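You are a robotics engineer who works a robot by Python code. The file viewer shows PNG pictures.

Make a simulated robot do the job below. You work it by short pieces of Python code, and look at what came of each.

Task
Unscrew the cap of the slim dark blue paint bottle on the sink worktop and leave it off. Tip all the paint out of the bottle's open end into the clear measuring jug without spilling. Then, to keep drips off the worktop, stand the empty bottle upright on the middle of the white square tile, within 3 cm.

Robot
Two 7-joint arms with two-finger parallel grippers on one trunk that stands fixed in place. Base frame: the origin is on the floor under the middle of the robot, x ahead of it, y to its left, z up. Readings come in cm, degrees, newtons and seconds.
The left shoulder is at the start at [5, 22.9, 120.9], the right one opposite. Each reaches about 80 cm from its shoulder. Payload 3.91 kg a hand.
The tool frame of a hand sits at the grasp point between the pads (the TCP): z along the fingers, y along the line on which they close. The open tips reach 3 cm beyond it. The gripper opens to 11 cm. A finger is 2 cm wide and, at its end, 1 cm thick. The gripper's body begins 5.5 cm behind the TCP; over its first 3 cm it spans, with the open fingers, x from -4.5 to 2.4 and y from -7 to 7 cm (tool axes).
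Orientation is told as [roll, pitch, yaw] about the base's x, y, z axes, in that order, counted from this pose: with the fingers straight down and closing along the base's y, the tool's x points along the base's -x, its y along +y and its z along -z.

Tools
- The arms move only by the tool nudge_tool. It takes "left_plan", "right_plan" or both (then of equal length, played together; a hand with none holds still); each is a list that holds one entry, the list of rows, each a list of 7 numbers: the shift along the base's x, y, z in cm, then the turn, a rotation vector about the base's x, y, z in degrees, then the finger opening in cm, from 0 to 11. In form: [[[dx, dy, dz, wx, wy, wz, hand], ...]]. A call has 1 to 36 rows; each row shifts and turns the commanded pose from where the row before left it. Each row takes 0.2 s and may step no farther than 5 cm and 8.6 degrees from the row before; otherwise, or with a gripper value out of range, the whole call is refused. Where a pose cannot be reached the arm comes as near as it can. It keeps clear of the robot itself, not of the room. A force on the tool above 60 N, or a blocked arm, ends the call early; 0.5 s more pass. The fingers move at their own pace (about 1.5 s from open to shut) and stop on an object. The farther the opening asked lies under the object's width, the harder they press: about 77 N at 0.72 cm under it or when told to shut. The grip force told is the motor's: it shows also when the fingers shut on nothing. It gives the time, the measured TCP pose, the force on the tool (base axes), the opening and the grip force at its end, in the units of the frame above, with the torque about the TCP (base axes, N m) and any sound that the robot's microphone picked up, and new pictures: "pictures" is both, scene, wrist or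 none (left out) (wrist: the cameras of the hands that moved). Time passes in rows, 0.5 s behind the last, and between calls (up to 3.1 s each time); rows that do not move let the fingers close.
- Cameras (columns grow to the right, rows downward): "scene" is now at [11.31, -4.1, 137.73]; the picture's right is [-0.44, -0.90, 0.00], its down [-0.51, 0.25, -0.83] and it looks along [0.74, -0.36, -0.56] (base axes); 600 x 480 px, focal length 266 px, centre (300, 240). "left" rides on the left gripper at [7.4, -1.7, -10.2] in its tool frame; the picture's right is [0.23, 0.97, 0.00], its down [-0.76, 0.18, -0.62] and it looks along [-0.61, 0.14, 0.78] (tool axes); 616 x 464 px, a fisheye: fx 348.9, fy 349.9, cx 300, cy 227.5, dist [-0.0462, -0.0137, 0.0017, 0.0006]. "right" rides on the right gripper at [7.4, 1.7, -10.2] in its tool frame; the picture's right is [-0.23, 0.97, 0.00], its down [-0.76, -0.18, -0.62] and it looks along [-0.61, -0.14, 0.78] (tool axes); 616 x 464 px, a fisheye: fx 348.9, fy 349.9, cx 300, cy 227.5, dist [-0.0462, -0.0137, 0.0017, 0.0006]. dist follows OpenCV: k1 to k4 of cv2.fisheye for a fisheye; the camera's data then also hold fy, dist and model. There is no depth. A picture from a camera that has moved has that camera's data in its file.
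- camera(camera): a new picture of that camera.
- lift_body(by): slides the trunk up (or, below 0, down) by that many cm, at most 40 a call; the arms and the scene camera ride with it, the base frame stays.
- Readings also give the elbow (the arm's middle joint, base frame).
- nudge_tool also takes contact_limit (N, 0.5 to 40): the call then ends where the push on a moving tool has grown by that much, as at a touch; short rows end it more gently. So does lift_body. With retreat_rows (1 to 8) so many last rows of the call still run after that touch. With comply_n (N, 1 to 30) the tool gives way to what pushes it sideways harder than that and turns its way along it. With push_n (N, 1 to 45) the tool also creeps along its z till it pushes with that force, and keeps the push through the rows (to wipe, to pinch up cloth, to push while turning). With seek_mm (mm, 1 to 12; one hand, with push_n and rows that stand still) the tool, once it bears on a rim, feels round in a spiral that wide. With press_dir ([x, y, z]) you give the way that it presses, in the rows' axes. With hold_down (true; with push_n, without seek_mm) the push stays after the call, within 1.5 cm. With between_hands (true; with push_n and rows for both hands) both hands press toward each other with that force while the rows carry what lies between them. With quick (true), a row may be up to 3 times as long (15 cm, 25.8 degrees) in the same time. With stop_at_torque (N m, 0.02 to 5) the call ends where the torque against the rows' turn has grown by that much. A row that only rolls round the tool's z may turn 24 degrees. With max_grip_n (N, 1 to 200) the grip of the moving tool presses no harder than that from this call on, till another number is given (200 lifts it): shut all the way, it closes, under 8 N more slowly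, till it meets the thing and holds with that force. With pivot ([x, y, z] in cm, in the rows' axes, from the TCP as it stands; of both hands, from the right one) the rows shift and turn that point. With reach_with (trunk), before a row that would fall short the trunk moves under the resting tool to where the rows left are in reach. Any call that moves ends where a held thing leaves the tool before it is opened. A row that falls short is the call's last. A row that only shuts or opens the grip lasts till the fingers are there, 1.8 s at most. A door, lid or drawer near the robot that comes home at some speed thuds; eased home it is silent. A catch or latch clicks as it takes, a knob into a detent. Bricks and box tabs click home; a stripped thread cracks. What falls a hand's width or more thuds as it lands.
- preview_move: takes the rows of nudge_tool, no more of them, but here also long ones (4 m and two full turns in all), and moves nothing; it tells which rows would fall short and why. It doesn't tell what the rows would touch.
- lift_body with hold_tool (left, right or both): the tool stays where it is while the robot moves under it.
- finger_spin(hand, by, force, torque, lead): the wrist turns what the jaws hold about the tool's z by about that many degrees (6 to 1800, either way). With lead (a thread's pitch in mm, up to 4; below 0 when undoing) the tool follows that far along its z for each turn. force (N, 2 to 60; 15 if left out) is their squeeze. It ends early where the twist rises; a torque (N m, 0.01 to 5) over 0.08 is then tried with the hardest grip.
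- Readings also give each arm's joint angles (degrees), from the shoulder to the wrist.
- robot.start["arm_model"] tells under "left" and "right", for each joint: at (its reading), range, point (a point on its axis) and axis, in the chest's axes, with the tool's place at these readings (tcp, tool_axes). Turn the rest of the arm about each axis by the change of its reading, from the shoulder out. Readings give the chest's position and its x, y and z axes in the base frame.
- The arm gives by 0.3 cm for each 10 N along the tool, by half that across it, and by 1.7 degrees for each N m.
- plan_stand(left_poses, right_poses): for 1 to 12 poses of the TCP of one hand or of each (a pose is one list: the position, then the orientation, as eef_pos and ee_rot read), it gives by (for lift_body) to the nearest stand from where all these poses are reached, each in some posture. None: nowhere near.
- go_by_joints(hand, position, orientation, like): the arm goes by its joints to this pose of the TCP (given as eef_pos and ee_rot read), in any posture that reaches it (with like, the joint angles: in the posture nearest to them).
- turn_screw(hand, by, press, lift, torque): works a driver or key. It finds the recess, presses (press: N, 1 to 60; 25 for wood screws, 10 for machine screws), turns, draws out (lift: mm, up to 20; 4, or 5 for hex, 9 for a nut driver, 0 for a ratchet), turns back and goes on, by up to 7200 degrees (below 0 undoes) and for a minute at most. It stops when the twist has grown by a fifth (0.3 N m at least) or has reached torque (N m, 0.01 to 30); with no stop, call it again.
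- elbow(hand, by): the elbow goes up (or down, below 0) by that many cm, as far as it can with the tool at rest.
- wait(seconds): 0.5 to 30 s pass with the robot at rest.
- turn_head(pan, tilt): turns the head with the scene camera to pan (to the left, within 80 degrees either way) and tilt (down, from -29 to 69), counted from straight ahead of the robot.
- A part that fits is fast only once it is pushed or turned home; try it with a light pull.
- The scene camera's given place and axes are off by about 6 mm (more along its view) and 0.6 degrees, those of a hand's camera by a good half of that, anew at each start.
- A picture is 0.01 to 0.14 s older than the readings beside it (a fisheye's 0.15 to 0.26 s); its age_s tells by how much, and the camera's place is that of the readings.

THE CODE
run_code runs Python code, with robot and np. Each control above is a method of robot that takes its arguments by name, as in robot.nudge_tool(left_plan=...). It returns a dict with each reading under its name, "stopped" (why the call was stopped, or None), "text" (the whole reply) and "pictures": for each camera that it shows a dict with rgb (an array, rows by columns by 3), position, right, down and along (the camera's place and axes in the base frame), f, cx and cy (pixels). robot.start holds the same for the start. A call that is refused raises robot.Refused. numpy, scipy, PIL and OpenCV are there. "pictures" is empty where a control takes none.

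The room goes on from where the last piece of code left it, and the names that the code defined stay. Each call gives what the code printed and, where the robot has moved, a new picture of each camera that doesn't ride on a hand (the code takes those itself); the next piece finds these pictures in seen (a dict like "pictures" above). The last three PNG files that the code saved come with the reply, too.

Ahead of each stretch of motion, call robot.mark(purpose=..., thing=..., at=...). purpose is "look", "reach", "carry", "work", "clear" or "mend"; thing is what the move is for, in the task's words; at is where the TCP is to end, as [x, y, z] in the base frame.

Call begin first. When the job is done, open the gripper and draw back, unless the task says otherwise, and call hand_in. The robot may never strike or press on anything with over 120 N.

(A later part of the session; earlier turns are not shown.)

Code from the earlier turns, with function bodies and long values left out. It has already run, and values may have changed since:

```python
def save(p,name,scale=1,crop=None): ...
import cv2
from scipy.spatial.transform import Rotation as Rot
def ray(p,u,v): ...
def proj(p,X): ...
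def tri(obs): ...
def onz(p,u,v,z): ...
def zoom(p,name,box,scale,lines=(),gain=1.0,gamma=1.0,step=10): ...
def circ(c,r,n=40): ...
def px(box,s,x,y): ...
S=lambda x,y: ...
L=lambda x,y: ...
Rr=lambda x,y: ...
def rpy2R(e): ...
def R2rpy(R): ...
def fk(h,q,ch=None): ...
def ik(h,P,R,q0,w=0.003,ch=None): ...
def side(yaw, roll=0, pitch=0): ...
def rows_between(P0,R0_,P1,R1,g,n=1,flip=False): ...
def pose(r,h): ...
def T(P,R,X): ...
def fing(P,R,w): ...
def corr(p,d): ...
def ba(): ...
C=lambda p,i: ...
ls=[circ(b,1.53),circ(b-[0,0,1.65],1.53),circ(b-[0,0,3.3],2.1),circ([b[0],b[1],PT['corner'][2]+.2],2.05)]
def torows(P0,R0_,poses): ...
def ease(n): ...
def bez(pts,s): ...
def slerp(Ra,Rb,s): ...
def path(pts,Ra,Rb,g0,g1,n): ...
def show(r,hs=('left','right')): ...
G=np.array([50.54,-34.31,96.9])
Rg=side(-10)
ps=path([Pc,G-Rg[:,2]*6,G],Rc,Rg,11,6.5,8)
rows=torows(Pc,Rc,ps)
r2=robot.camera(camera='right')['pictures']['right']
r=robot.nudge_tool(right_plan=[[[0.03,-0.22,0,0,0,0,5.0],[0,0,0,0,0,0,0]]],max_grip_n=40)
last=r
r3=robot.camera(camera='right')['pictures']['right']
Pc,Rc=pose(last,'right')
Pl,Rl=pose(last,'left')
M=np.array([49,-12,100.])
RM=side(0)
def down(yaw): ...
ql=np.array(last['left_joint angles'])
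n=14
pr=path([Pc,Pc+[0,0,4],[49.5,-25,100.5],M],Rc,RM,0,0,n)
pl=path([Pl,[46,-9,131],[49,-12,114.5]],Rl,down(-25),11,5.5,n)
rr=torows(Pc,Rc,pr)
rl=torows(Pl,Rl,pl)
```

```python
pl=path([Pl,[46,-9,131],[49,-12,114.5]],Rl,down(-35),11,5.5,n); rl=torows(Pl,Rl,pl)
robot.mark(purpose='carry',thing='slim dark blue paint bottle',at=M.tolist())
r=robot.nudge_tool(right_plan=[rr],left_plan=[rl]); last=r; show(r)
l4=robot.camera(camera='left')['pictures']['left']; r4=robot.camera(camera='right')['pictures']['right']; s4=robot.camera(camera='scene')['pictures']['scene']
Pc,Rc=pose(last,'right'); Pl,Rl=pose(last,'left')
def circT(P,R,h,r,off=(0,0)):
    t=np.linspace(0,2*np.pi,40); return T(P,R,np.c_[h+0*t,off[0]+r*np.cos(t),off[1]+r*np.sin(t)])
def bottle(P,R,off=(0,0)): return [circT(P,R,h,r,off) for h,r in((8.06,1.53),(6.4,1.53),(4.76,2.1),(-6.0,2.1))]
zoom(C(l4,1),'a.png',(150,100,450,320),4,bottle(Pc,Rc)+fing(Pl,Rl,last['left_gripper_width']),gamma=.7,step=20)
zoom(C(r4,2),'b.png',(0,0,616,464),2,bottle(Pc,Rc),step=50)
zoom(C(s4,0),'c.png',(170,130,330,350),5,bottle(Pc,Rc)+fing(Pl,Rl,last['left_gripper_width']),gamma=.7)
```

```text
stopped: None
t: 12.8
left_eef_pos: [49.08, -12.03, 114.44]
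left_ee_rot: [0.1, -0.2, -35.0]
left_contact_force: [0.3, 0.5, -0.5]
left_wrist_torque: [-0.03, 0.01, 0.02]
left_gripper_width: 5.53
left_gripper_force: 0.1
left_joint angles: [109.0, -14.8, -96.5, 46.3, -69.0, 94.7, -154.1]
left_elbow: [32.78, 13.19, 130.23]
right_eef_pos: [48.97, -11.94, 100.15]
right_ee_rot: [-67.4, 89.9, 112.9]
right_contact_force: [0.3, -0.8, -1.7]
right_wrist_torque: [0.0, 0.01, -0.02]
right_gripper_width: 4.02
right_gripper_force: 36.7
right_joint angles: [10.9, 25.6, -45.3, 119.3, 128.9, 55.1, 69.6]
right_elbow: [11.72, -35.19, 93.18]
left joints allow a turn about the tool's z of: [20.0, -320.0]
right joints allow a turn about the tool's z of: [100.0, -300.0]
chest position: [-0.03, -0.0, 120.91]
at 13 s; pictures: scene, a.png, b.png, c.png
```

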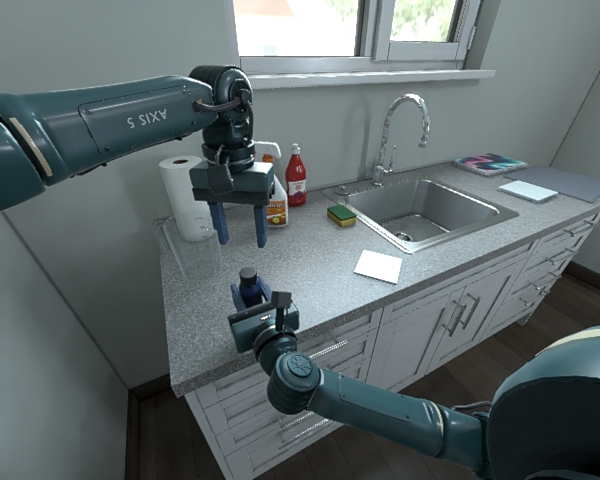

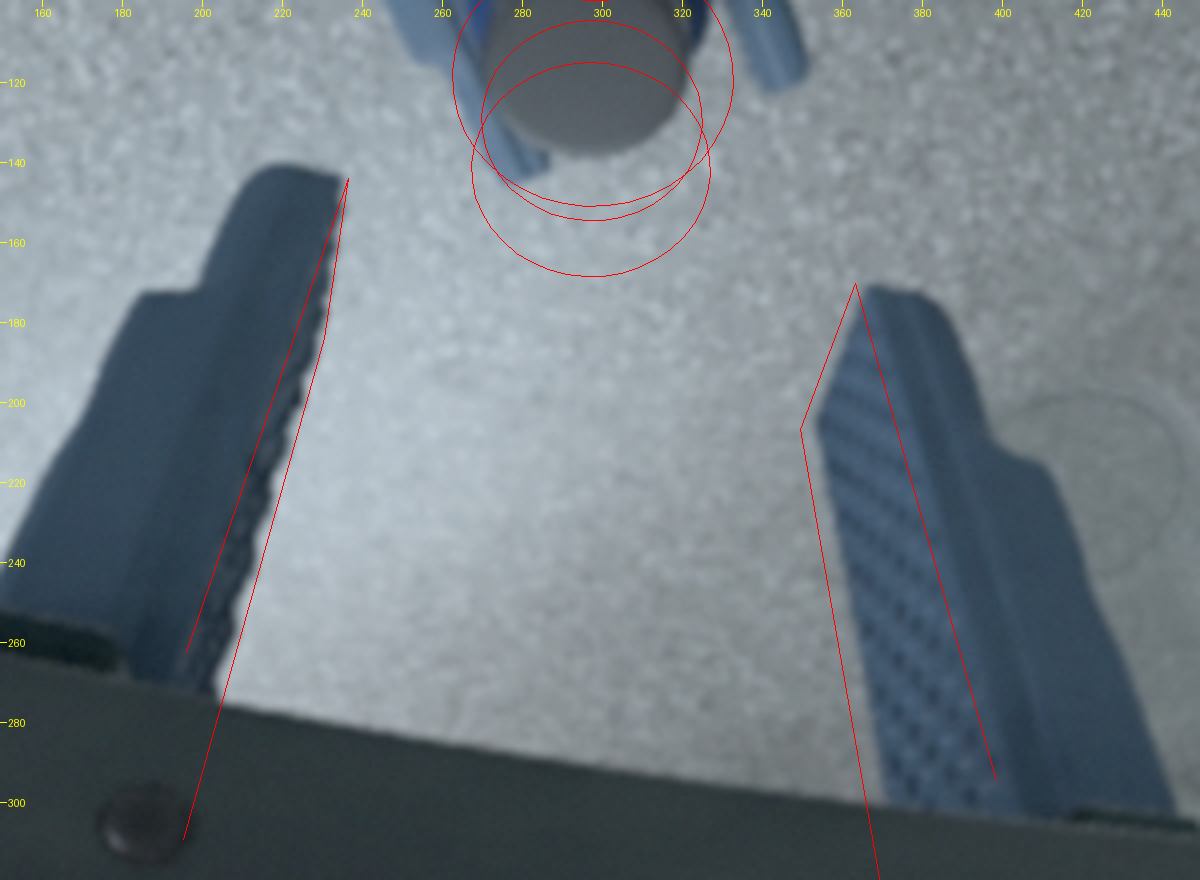

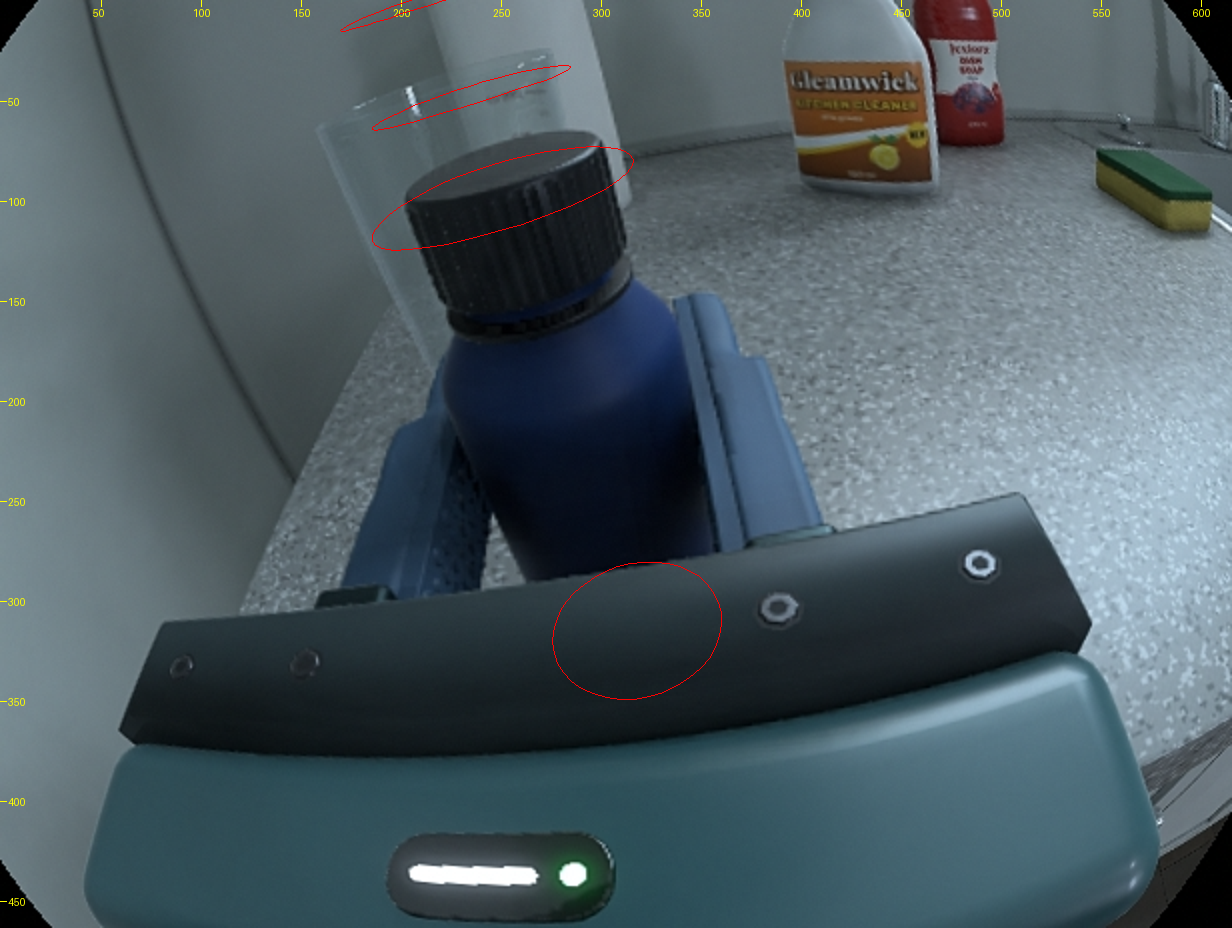

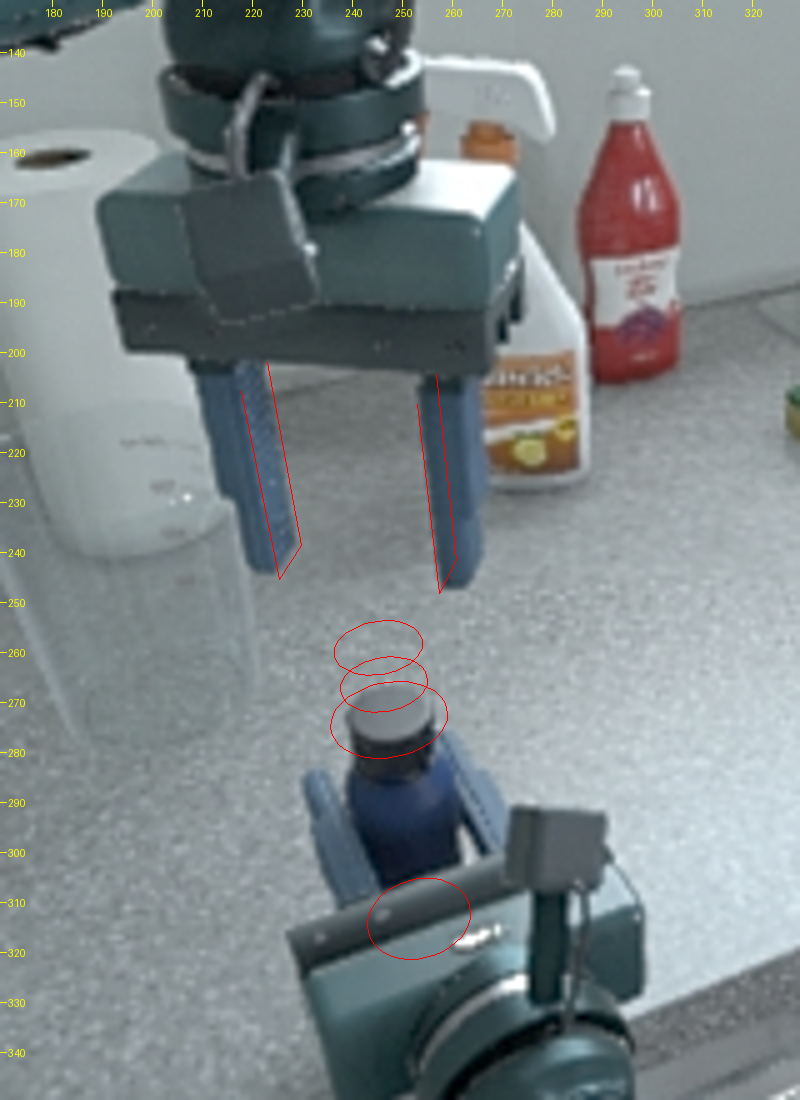

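```python
zoom(C(l4,1),'a.png',(200,0,400,160),6,gamma=.7,step=20)
zoom(C(r4,2),'b.png',(180,50,400,300),4,gamma=.6,step=20)
zoom(C(s4,0),'c.png',(220,255,300,335),12,gamma=.7)
print(r['text'])
```

```text
t: 12.8
left_eef_pos: [49.08, -12.03, 114.44]
left_ee_rot: [0.1, -0.2, -35.0]
left_contact_force: [0.3, 0.5, -0.5]
left_wrist_torque: [-0.03, 0.01, 0.02]
left_gripper_width: 5.53
left_gripper_force: 0.1
left_joint angles: [109.0, -14.8, -96.5, 46.3, -69.0, 94.7, -154.1]
left_elbow: [32.78, 13.19, 130.23]
right_eef_pos: [48.97, -11.94, 100.15]
right_ee_rot: [-67.4, 89.9, 112.9]
right_contact_force: [0.3, -0.8, -1.7]
right_wrist_torque: [0.0, 0.01, -0.02]
right_gripper_width: 4.02
right_gripper_force: 36.7
right_joint angles: [10.9, 25.6, -45.3, 119.3, 128.9, 55.1, 69.6]
right_elbow: [11.72, -35.19, 93.18]
left joints allow a turn about the tool's z of: [20.0, -320.0]
right joints allow a turn about the tool's z of: [100.0, -300.0]
trunk travel left (down, up): [-42.9, 7.4]
chest position: [-0.03, -0.0, 120.91]
chest axes: [[1.0, 0.0, -0.0001], [0.0, 1.0, 0.0], [0.0001, 0.0, 1.0]]
head pan, tilt: [-26.1, 34.3]
at 13 s; pictures: a.png, b.png, c.png
```

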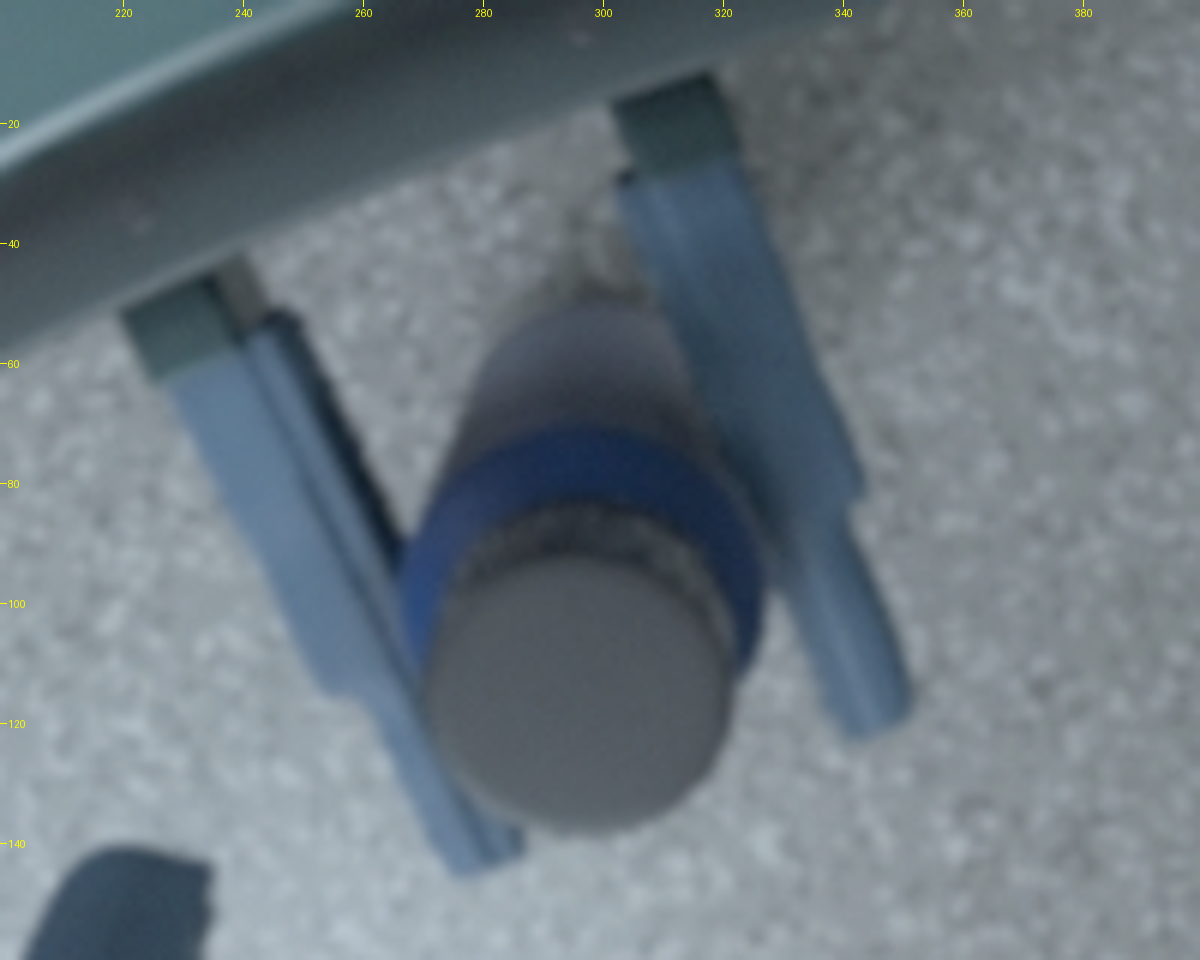

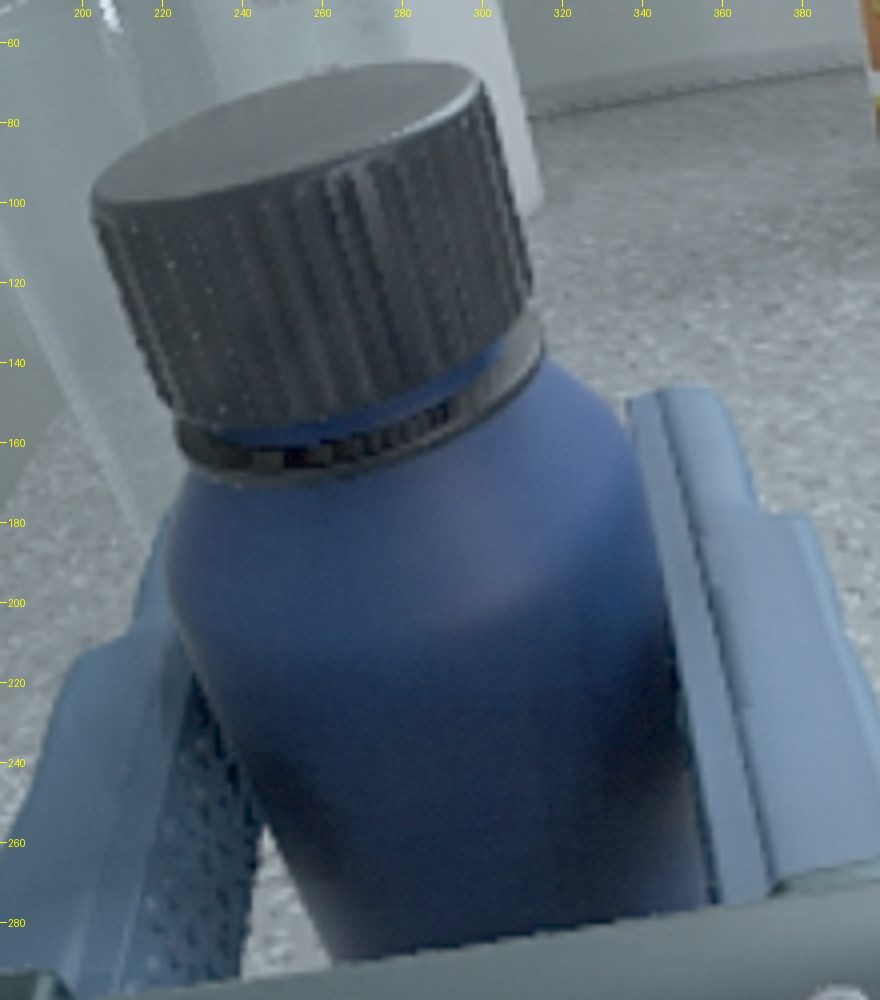

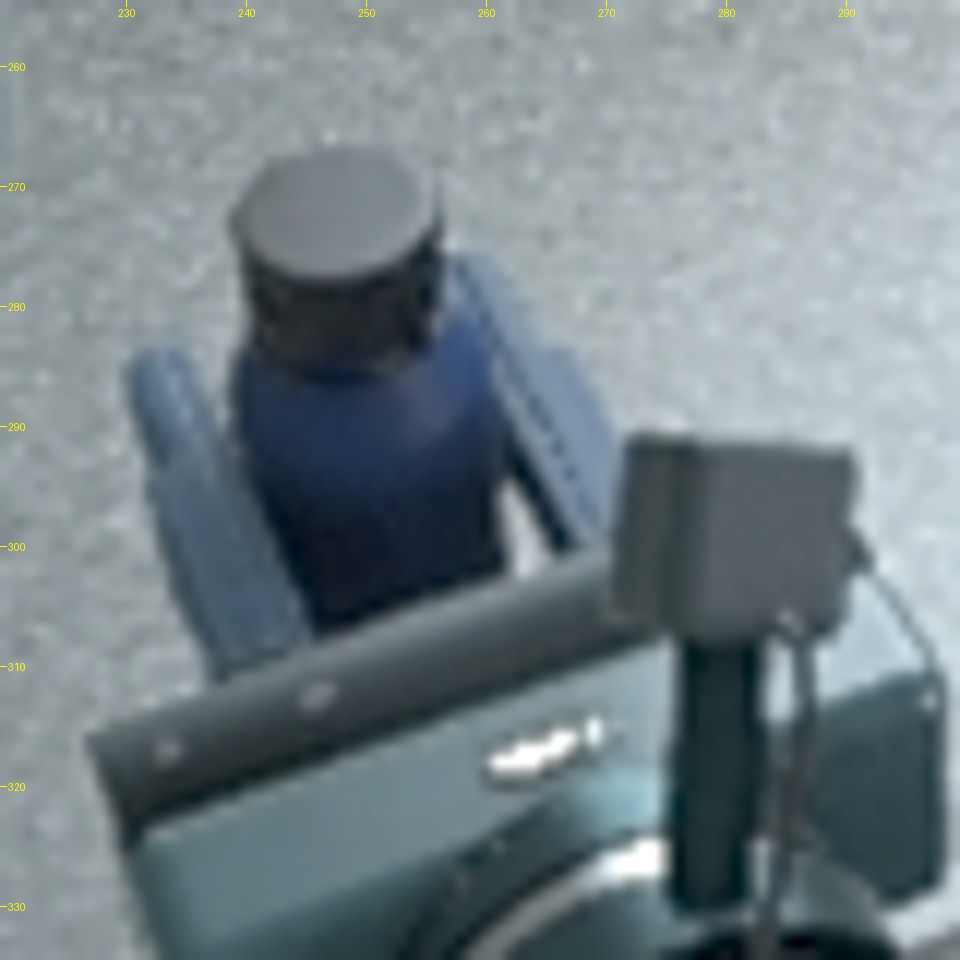

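```python
X,e=tri([(C(l4,1),)+px((200,0),6,580,695),(C(r4,2),)+px((180,50),4,288,134),(C(s4,0),)+px((220,255),12,333,212)])
print(X,e,'in tool',Rc.T@(X-Pc))
ls=[circ(X,1.53),circ(X-[0,0,1.65],1.53),circ(X-[0,0,3.3],2.1),circ(X-[0,0,14.03],2.05)]
zoom(C(l4,1),'a.png',(200,0,400,160),6,ls,gamma=.7,step=20)
zoom(C(r4,2),'b.png',(180,50,400,300),4,ls,gamma=.6,step=20)
```

```text
[ 48.64 -11.98 105.33] [[-1.2, 2.5], [-6.6, 2.0], [0.6, 0.3]] in tool [ 5.18  0.03 -0.33]
at 13 s; pictures: a.png, b.png
```

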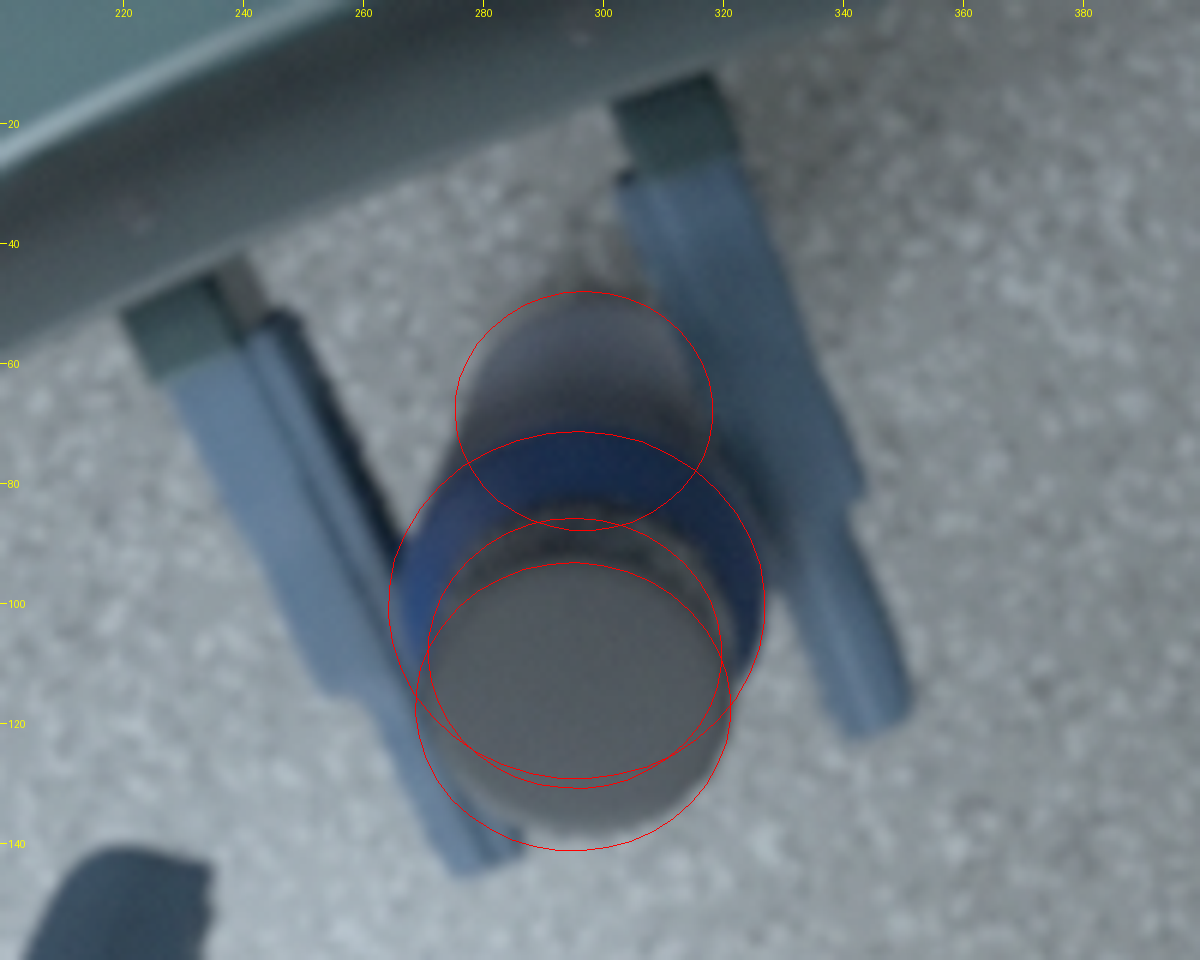

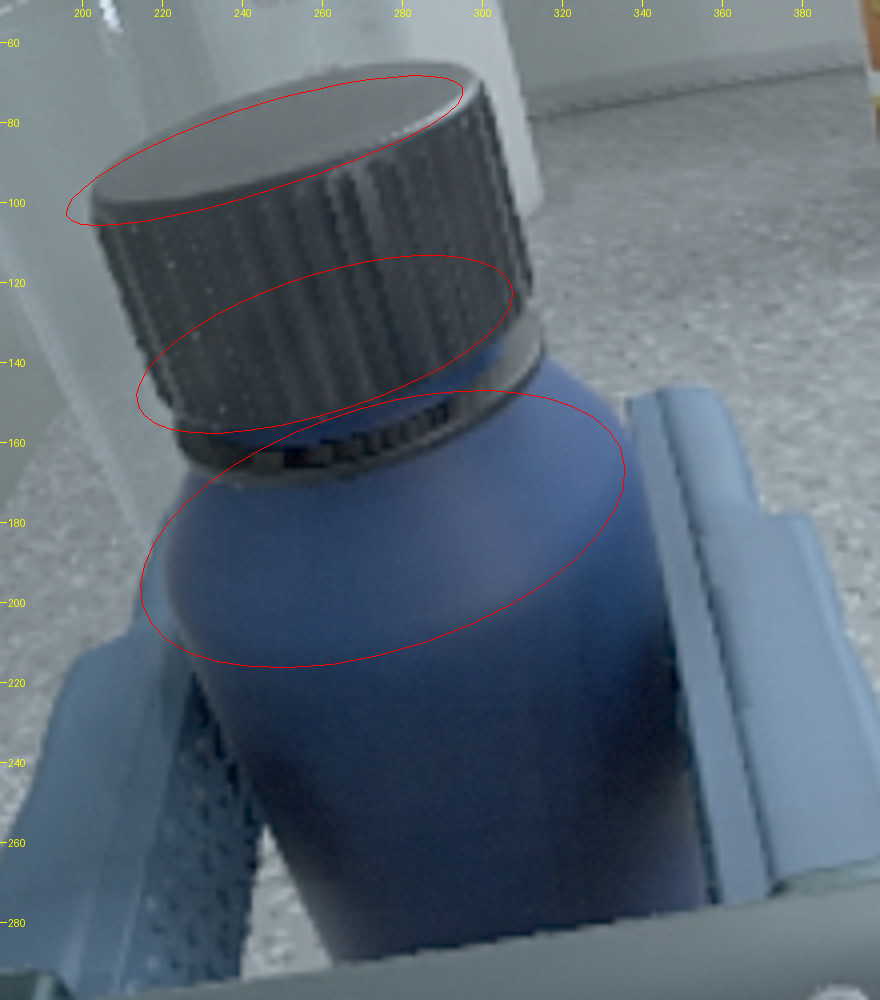

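```python
rr_=robot.camera(camera='right'); r5=rr_['pictures']['right']; print(rr_['text'])
def shift(a,b,box):
    A=cv2.cvtColor(a['rgb'],cv2.COLOR_RGB2GRAY).astype(np.float32)[box[1]:box[3],box[0]:box[2]]
    B=cv2.cvtColor(b['rgb'],cv2.COLOR_RGB2GRAY).astype(np.float32)[box[1]:box[3],box[0]:box[2]]
    return cv2.phaseCorrelate(A,B,cv2.createHanningWindow(A.shape[::-1],cv2.CV_32F))
print(shift(r4,r5,(190,55,330,180)))
print('finger r3->r4',shift(r3,r4,(340,140,400,270)),shift(r3,r4,(170,205,225,295)))
zoom(C(r5,2),'b.png',(180,50,400,300),4,ls,gamma=.6,step=20)
zoom(C(r3,2),'c.png',(180,50,400,300),4,gamma=.6,step=20)
```

```text
taken
((-0.005764165855225656, 0.5411661056157797), 0.9943607368469238)
finger r3->r4 ((-1.174262082993188, 0.6682985693997949), 0.4891986755088524) ((-0.28542560238690484, 1.8929198503091698), 0.5773474477838587)
at 13 s; pictures: b.png, c.png
```

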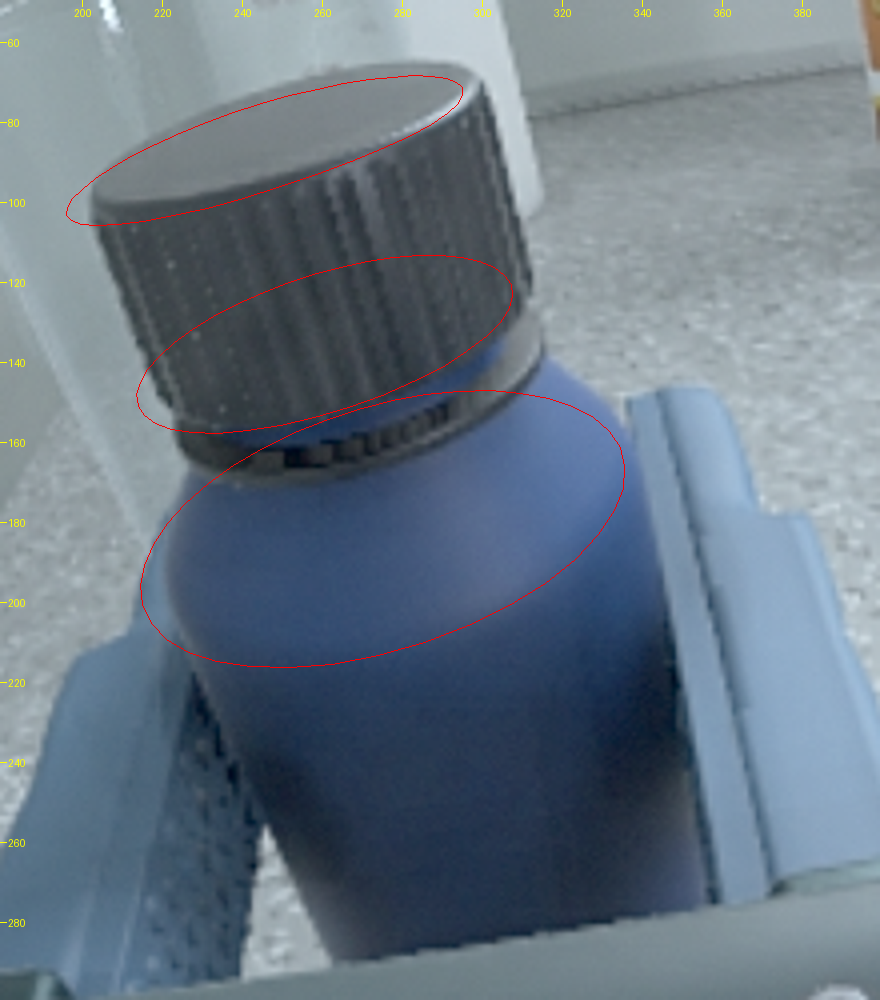

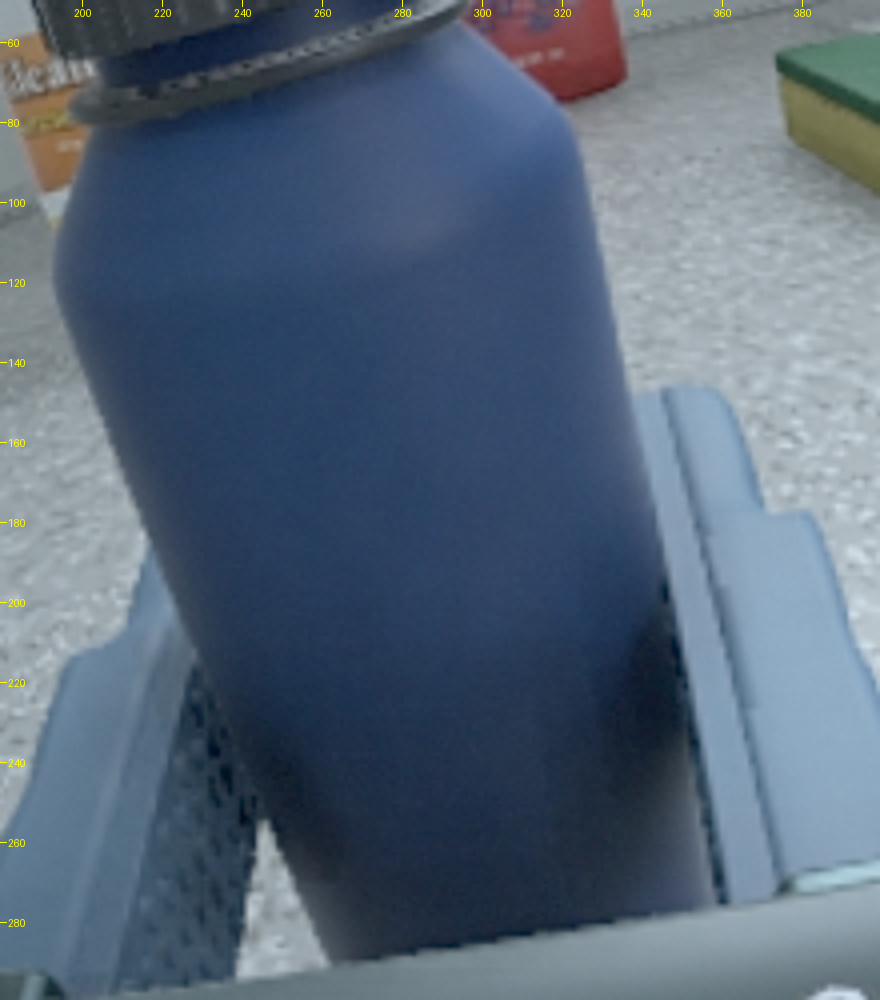

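```python
r=robot.wait(seconds=1.0); last=r; show(r)
r6=robot.camera(camera='right')['pictures']['right']
print(shift(r5,r6,(190,56,330,180)),shift(r4,r6,(190,56,330,180)))
```

```text
stopped: None
t: 13.8
left_eef_pos: [49.09, -12.04, 114.46]
left_ee_rot: [0.1, -0.2, -35.0]
left_contact_force: [-0.2, -0.1, 0.6]
left_mean force: [-0.02, 0.02, -0.19]
left_wrist_torque: [-0.01, 0.02, -0.02]
left_gripper_width: 5.53
left_gripper_force: 0.2
left_joint angles: [109.0, -14.8, -96.5, 46.3, -69.0, 94.7, -154.1]
left_elbow: [33.05, 12.92, 130.46]
right_eef_pos: [48.98, -11.95, 100.12]
right_ee_rot: [-64.1, 90.0, 116.0]
right_contact_force: [0.3, 0.1, -2.4]
right_mean force: [0.01, -0.21, -1.54]
right_wrist_torque: [0.0, 0.02, 0.01]
right_gripper_width: 4.02
right_gripper_force: 36.7
right_joint angles: [10.9, 25.6, -45.3, 119.3, 128.9, 55.1, 69.6]
right_elbow: [11.72, -35.19, 93.18]
chest position: [-0.03, -0.0, 120.91]
((0.02022971951126351, 0.49819408342510485), 0.9707306327819825) ((0.0193509868541355, 0.5490592491606208), 0.9776340333090888)
at 14 s; pictures: scene
```

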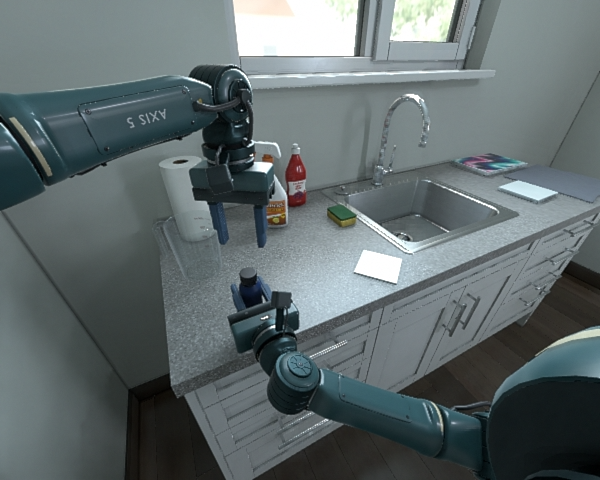

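```python
robot.mark(purpose='mend',thing='slim dark blue paint bottle',at=[48.7,-11.95,97.0])
rows=[[0,0,-0.2,0,0,0,3.5],[0,0,-0.15,0,0,0,3.5],[0,0,0,0,0,0,5.0],[-0.1,0,-0.8,0,0,0,5.0],[-0.1,0,-1.15,0,0,0,5.0],[-0.05,0,-0.8,0,0,0,5.0],[0,0,0,0,0,0,3.5],[0,0,0,0,0,0,3.5],[0,0,0,0,0,0,3.5]]
r=robot.nudge_tool(right_plan=[rows],max_grip_n=200); last=r; show(r)
def pics():
    return [C(robot.camera(camera=c)['pictures'][c],i) for i,c in enumerate(('scene','left','right'))]
s7,l7,r7=pics()
X=np.array([48.64,-11.98,104.98])
ls=[circ(X,1.5),circ(X-[0,0,1.65],1.5),circ(X-[0,0,3.3],2.07),circ(X-[0,0,14.03],2.05)]
zoom(l7,'a.png',(200,0,400,160),6,ls,gamma=.7,step=20)
zoom(r7,'b.png',(150,0,400,300),3,ls,gamma=.6,step=20)
zoom(s7,'c.png',(220,255,300,335),12,ls,gamma=.7)
```

```text
stopped: None
t: 16.7
left_eef_pos: [49.07, -12.04, 114.46]
left_ee_rot: [0.1, -0.2, -35.0]
left_contact_force: [1.0, 0.1, -0.1]
left_mean force: [-0.01, -0.47, 0.15]
left_wrist_torque: [-0.02, -0.02, 0.03]
left_gripper_width: 5.53
left_gripper_force: 0.0
left_joint angles: [109.0, -14.8, -96.5, 46.3, -69.0, 94.7, -154.1]
left_elbow: [33.02, 13.22, 130.08]
right_eef_pos: [48.68, -11.94, 96.9]
right_ee_rot: [-79.5, 89.9, 100.6]
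right_contact_force: [-0.2, 0.2, 0.4]
right_mean force: [-0.13, 0.23, 0.42]
right_wrist_torque: [-0.01, 0.01, 0.0]
right_gripper_width: 4.0
right_gripper_force: 45.9
right_joint angles: [8.8, 25.6, -46.4, 115.0, 123.0, 52.7, 76.1]
right_elbow: [10.45, -35.03, 93.2]
right joints allow a turn about the tool's z of: [100.0, -310.0]
chest position: [-0.04, -0.0, 120.9]
at 17 s; pictures: scene, a.png, b.png, c.png
```

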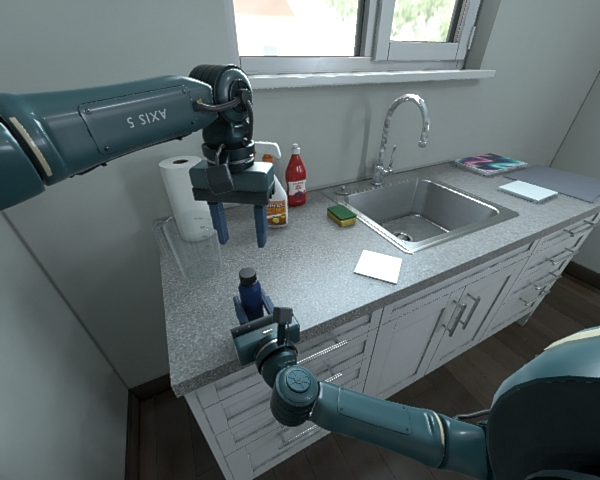

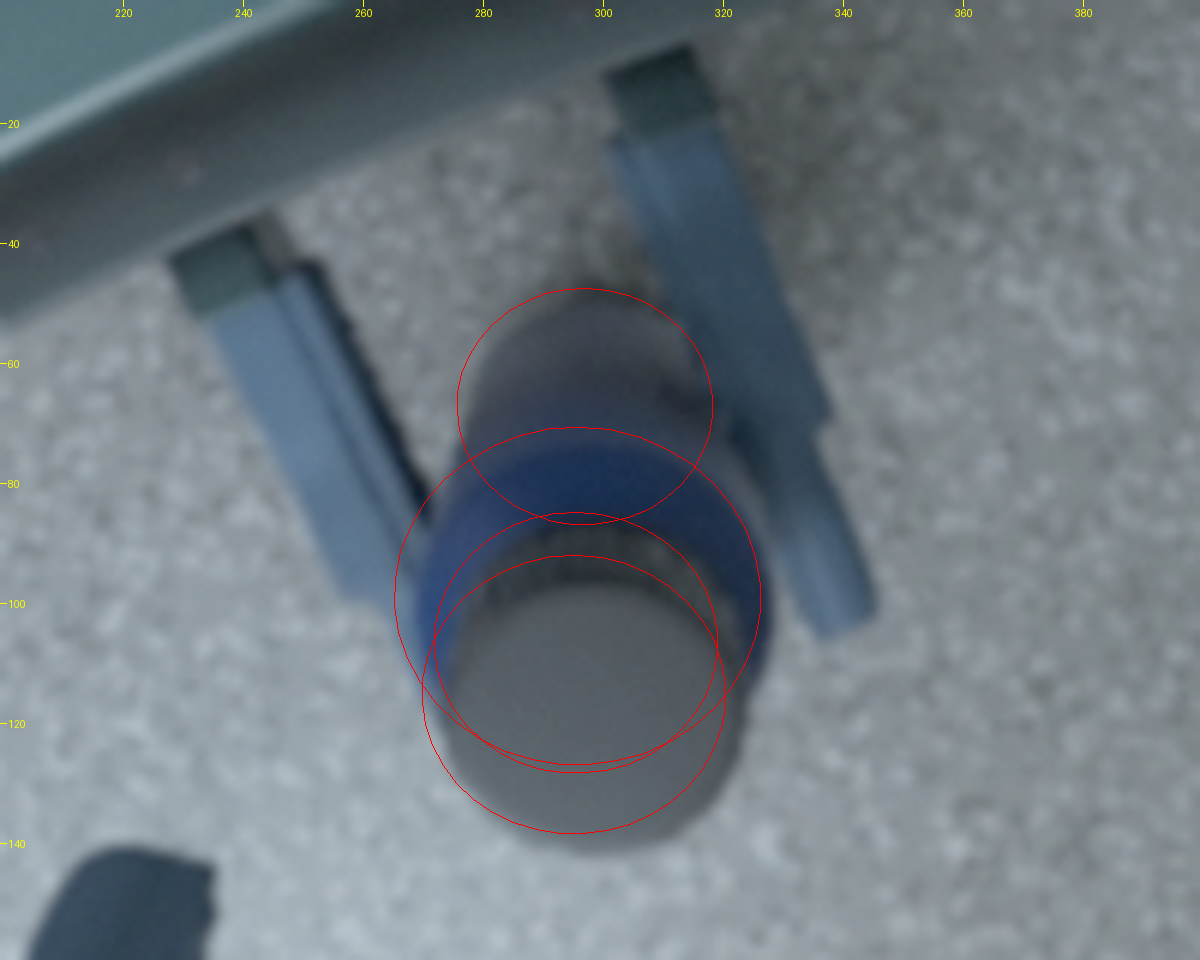

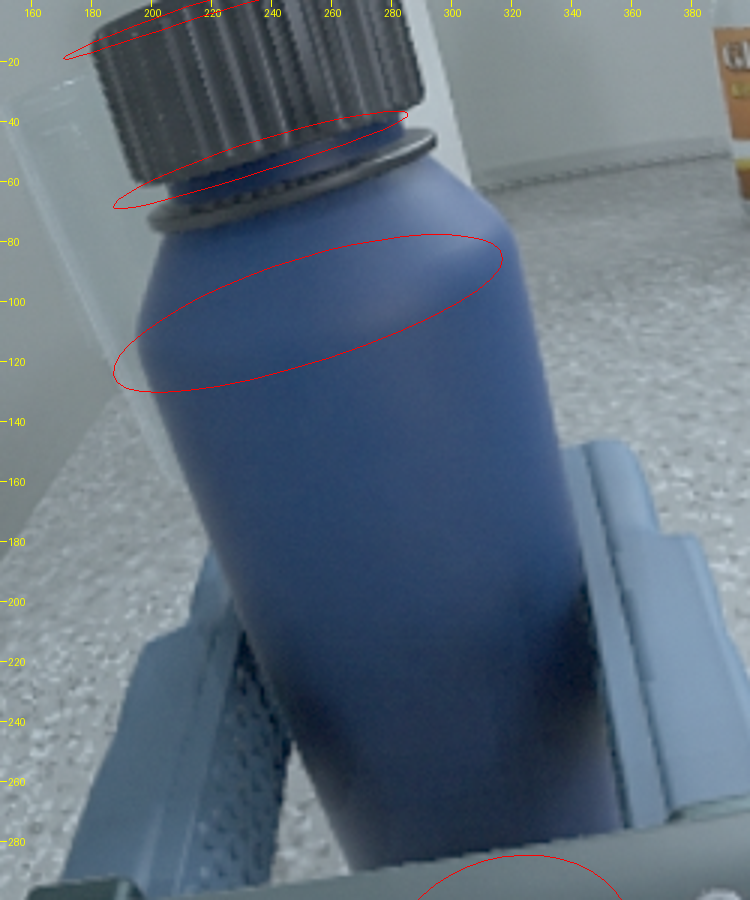

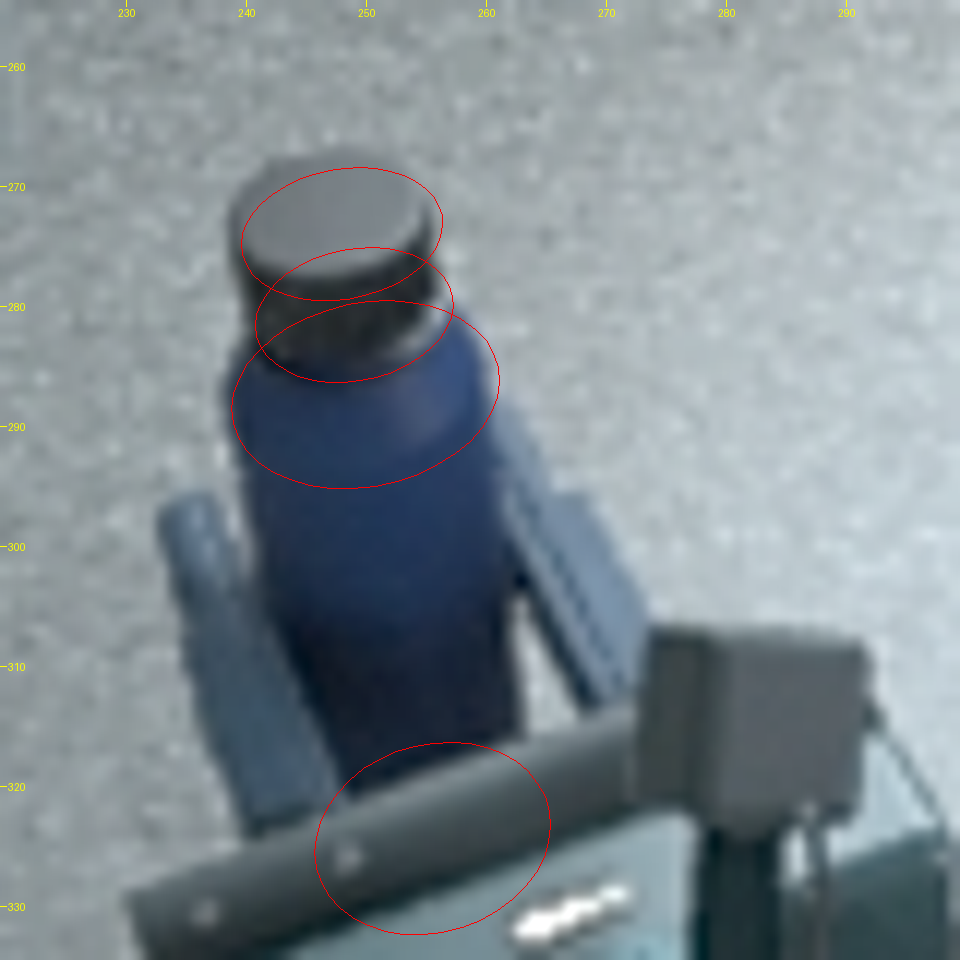

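```python
X=onz(l7,*px((200,0),6,597,720),105.05); print(X, onz(s7,*px((220,255),12,331,212),105.05))
Pl,Rl=pose(last,'left')
Tg=np.array([X[0],X[1]-0.03,106.55])
ps=path([Pl,[Tg[0],Tg[1],111],Tg],Rl,down(-35),5.5,5.5,6)
rows=torows(Pl,Rl,ps)
for i,g in enumerate((5.5,5.1,4.7,4.3,4.3,4.3)): rows[i][6]=g
robot.mark(purpose='reach',thing='cap of the paint bottle',at=Tg.tolist())
r=robot.nudge_tool(left_plan=[rows]); last=r; show(r)
s8,l8,r8=pics()
Pl,Rl=pose(last,'left')
ls=[circ(X,1.5),circ(X-[0,0,1.65],1.5),circ([Pl[0],Pl[1],105.05],1.5)]
zoom(l8,'a.png',(200,100,400,300),5,ls[2:],gamma=.6,step=20)
zoom(r8,'b.png',(120,0,370,150),5,gamma=.6,step=20)
```

```text
[ 48.93 -11.85 105.05] [ 49.09 -11.95 105.05]
stopped: None
t: 18.4
left_eef_pos: [48.9, -12.01, 106.49]
left_ee_rot: [0.2, -0.2, -35.0]
left_contact_force: [0.3, 0.5, 0.3]
left_wrist_torque: [0.02, 0.03, 0.01]
left_gripper_width: 4.32
left_gripper_force: 0.1
left_joint angles: [101.9, -12.5, -100.4, 53.5, -73.1, 86.8, -150.5]
left_elbow: [34.34, 14.4, 126.83]
right_eef_pos: [48.67, -11.94, 96.9]
right_ee_rot: [-90.1, 89.8, 90.1]
right_contact_force: [0.6, 0.8, 0.6]
right_wrist_torque: [-0.03, 0.0, -0.03]
right_gripper_width: 4.0
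right_gripper_force: 45.8
right_joint angles: [8.7, 25.6, -46.4, 115.0, 122.9, 52.7, 76.1]
right_elbow: [10.45, -35.03, 93.2]
left joints allow a turn about the tool's z of: [20.0, -330.0]
chest position: [-0.04, -0.0, 120.9]
at 18 s; pictures: scene, a.png, b.png
```

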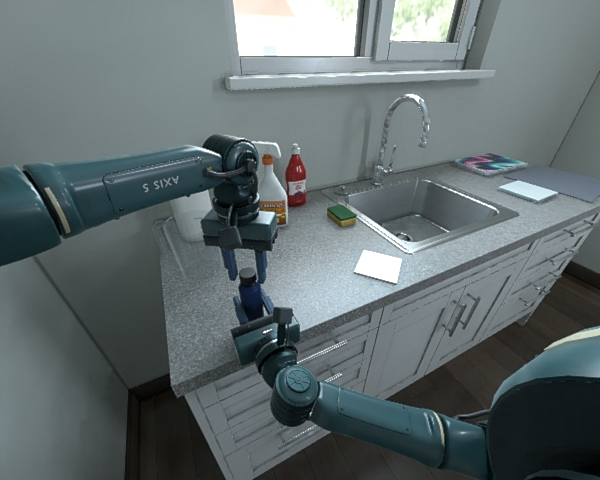

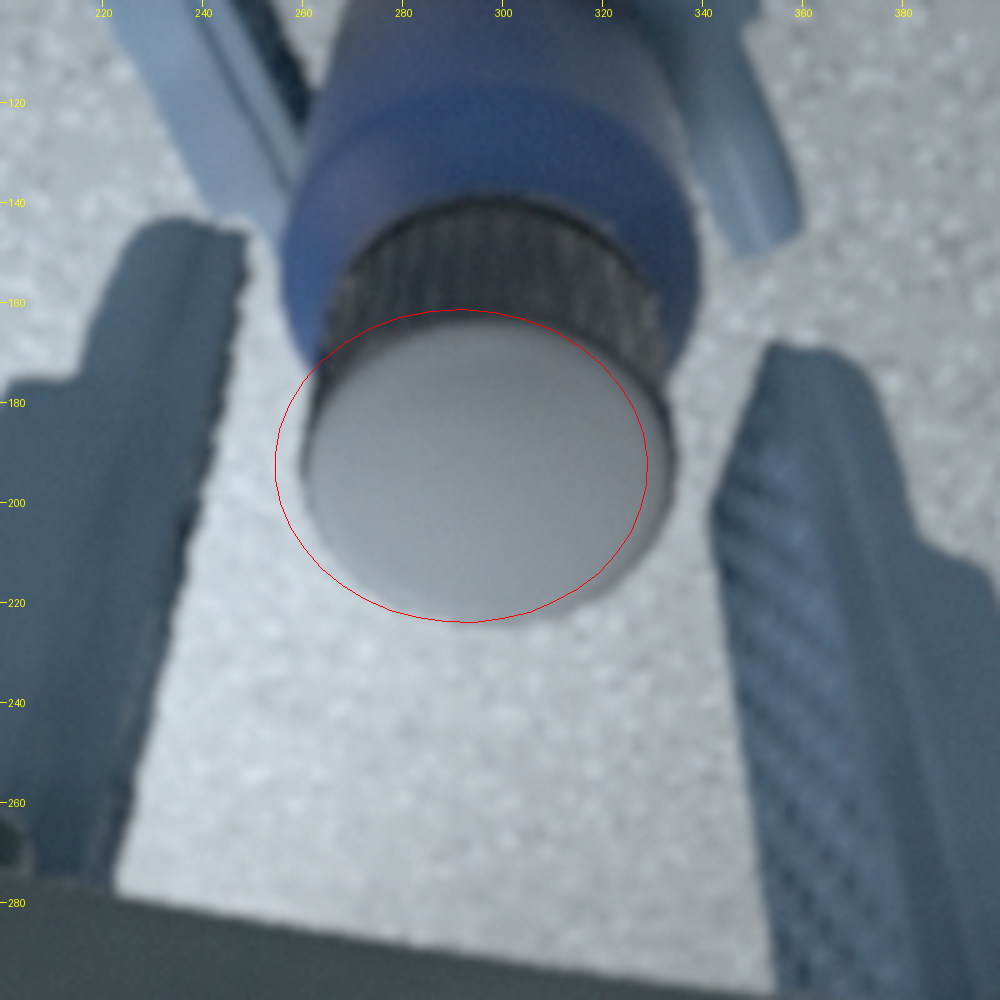

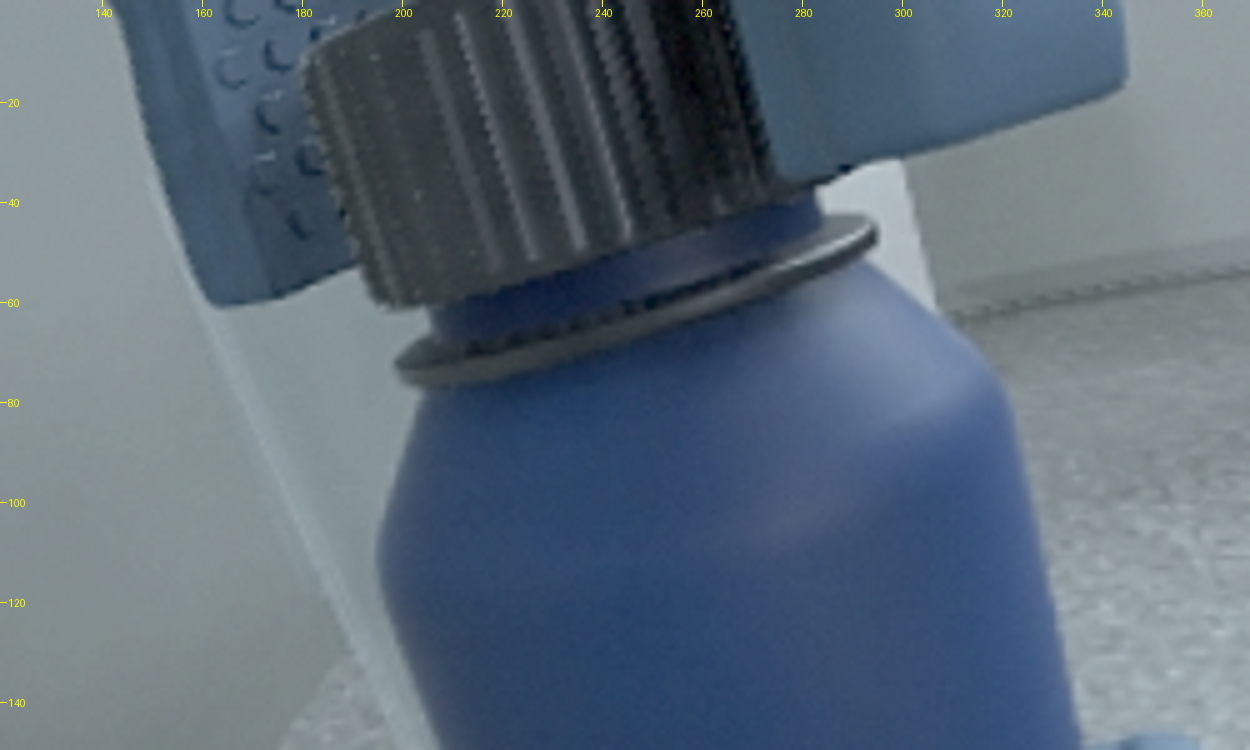

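```python
X=onz(l8,*px((200,100),5,490,470),105.05); d=X-Pl; print(X,d)
r=robot.nudge_tool(left_plan=[[[float(d[0])*.9,float(d[1])*.9,0.08,0,0,0,3.6],[0,0,0,0,0,0,2.4],[0,0,0,0,0,0,2.4],[0,0,0,0,0,0,2.4]]]); last=r; show(r)
s9,l9,r9=pics()
zoom(l9,'a.png',(200,100,400,300),5,gamma=.6,step=20)
zoom(r9,'b.png',(120,0,370,150),5,gamma=.6,step=20)
```

```text
[ 48.95 -11.78 105.05] [ 0.05  0.23 -1.44]
stopped: None
t: 20.0
left_eef_pos: [48.92, -11.83, 106.77]
left_ee_rot: [-0.4, 0.3, -35.1]
left_contact_force: [-1.3, -3.1, -0.6]
left_mean force: [-0.64, -3.2, 0.25]
left_wrist_torque: [-0.06, 0.02, 0.03]
left_gripper_width: 2.93
left_gripper_force: 46.2
left_joint angles: [101.8, -12.2, -100.2, 53.5, -72.8, 87.0, -150.9]
left_elbow: [34.35, 14.54, 126.75]
right_eef_pos: [48.7, -11.84, 96.98]
right_ee_rot: [83.1, 89.6, -96.6]
right_contact_force: [0.5, 2.4, 1.2]
right_mean force: [0.12, 2.54, 0.51]
right_wrist_torque: [-0.23, 0.03, -0.05]
right_gripper_width: 4.0
right_gripper_force: 45.7
right_joint angles: [8.9, 25.6, -46.5, 115.0, 123.0, 52.8, 75.6]
right_elbow: [11.11, -35.09, 93.12]
left joints allow a turn about the tool's z of: [20.0, -330.0]
chest position: [-0.04, -0.0, 120.9]
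at 20 s; pictures: scene, a.png, b.png
```

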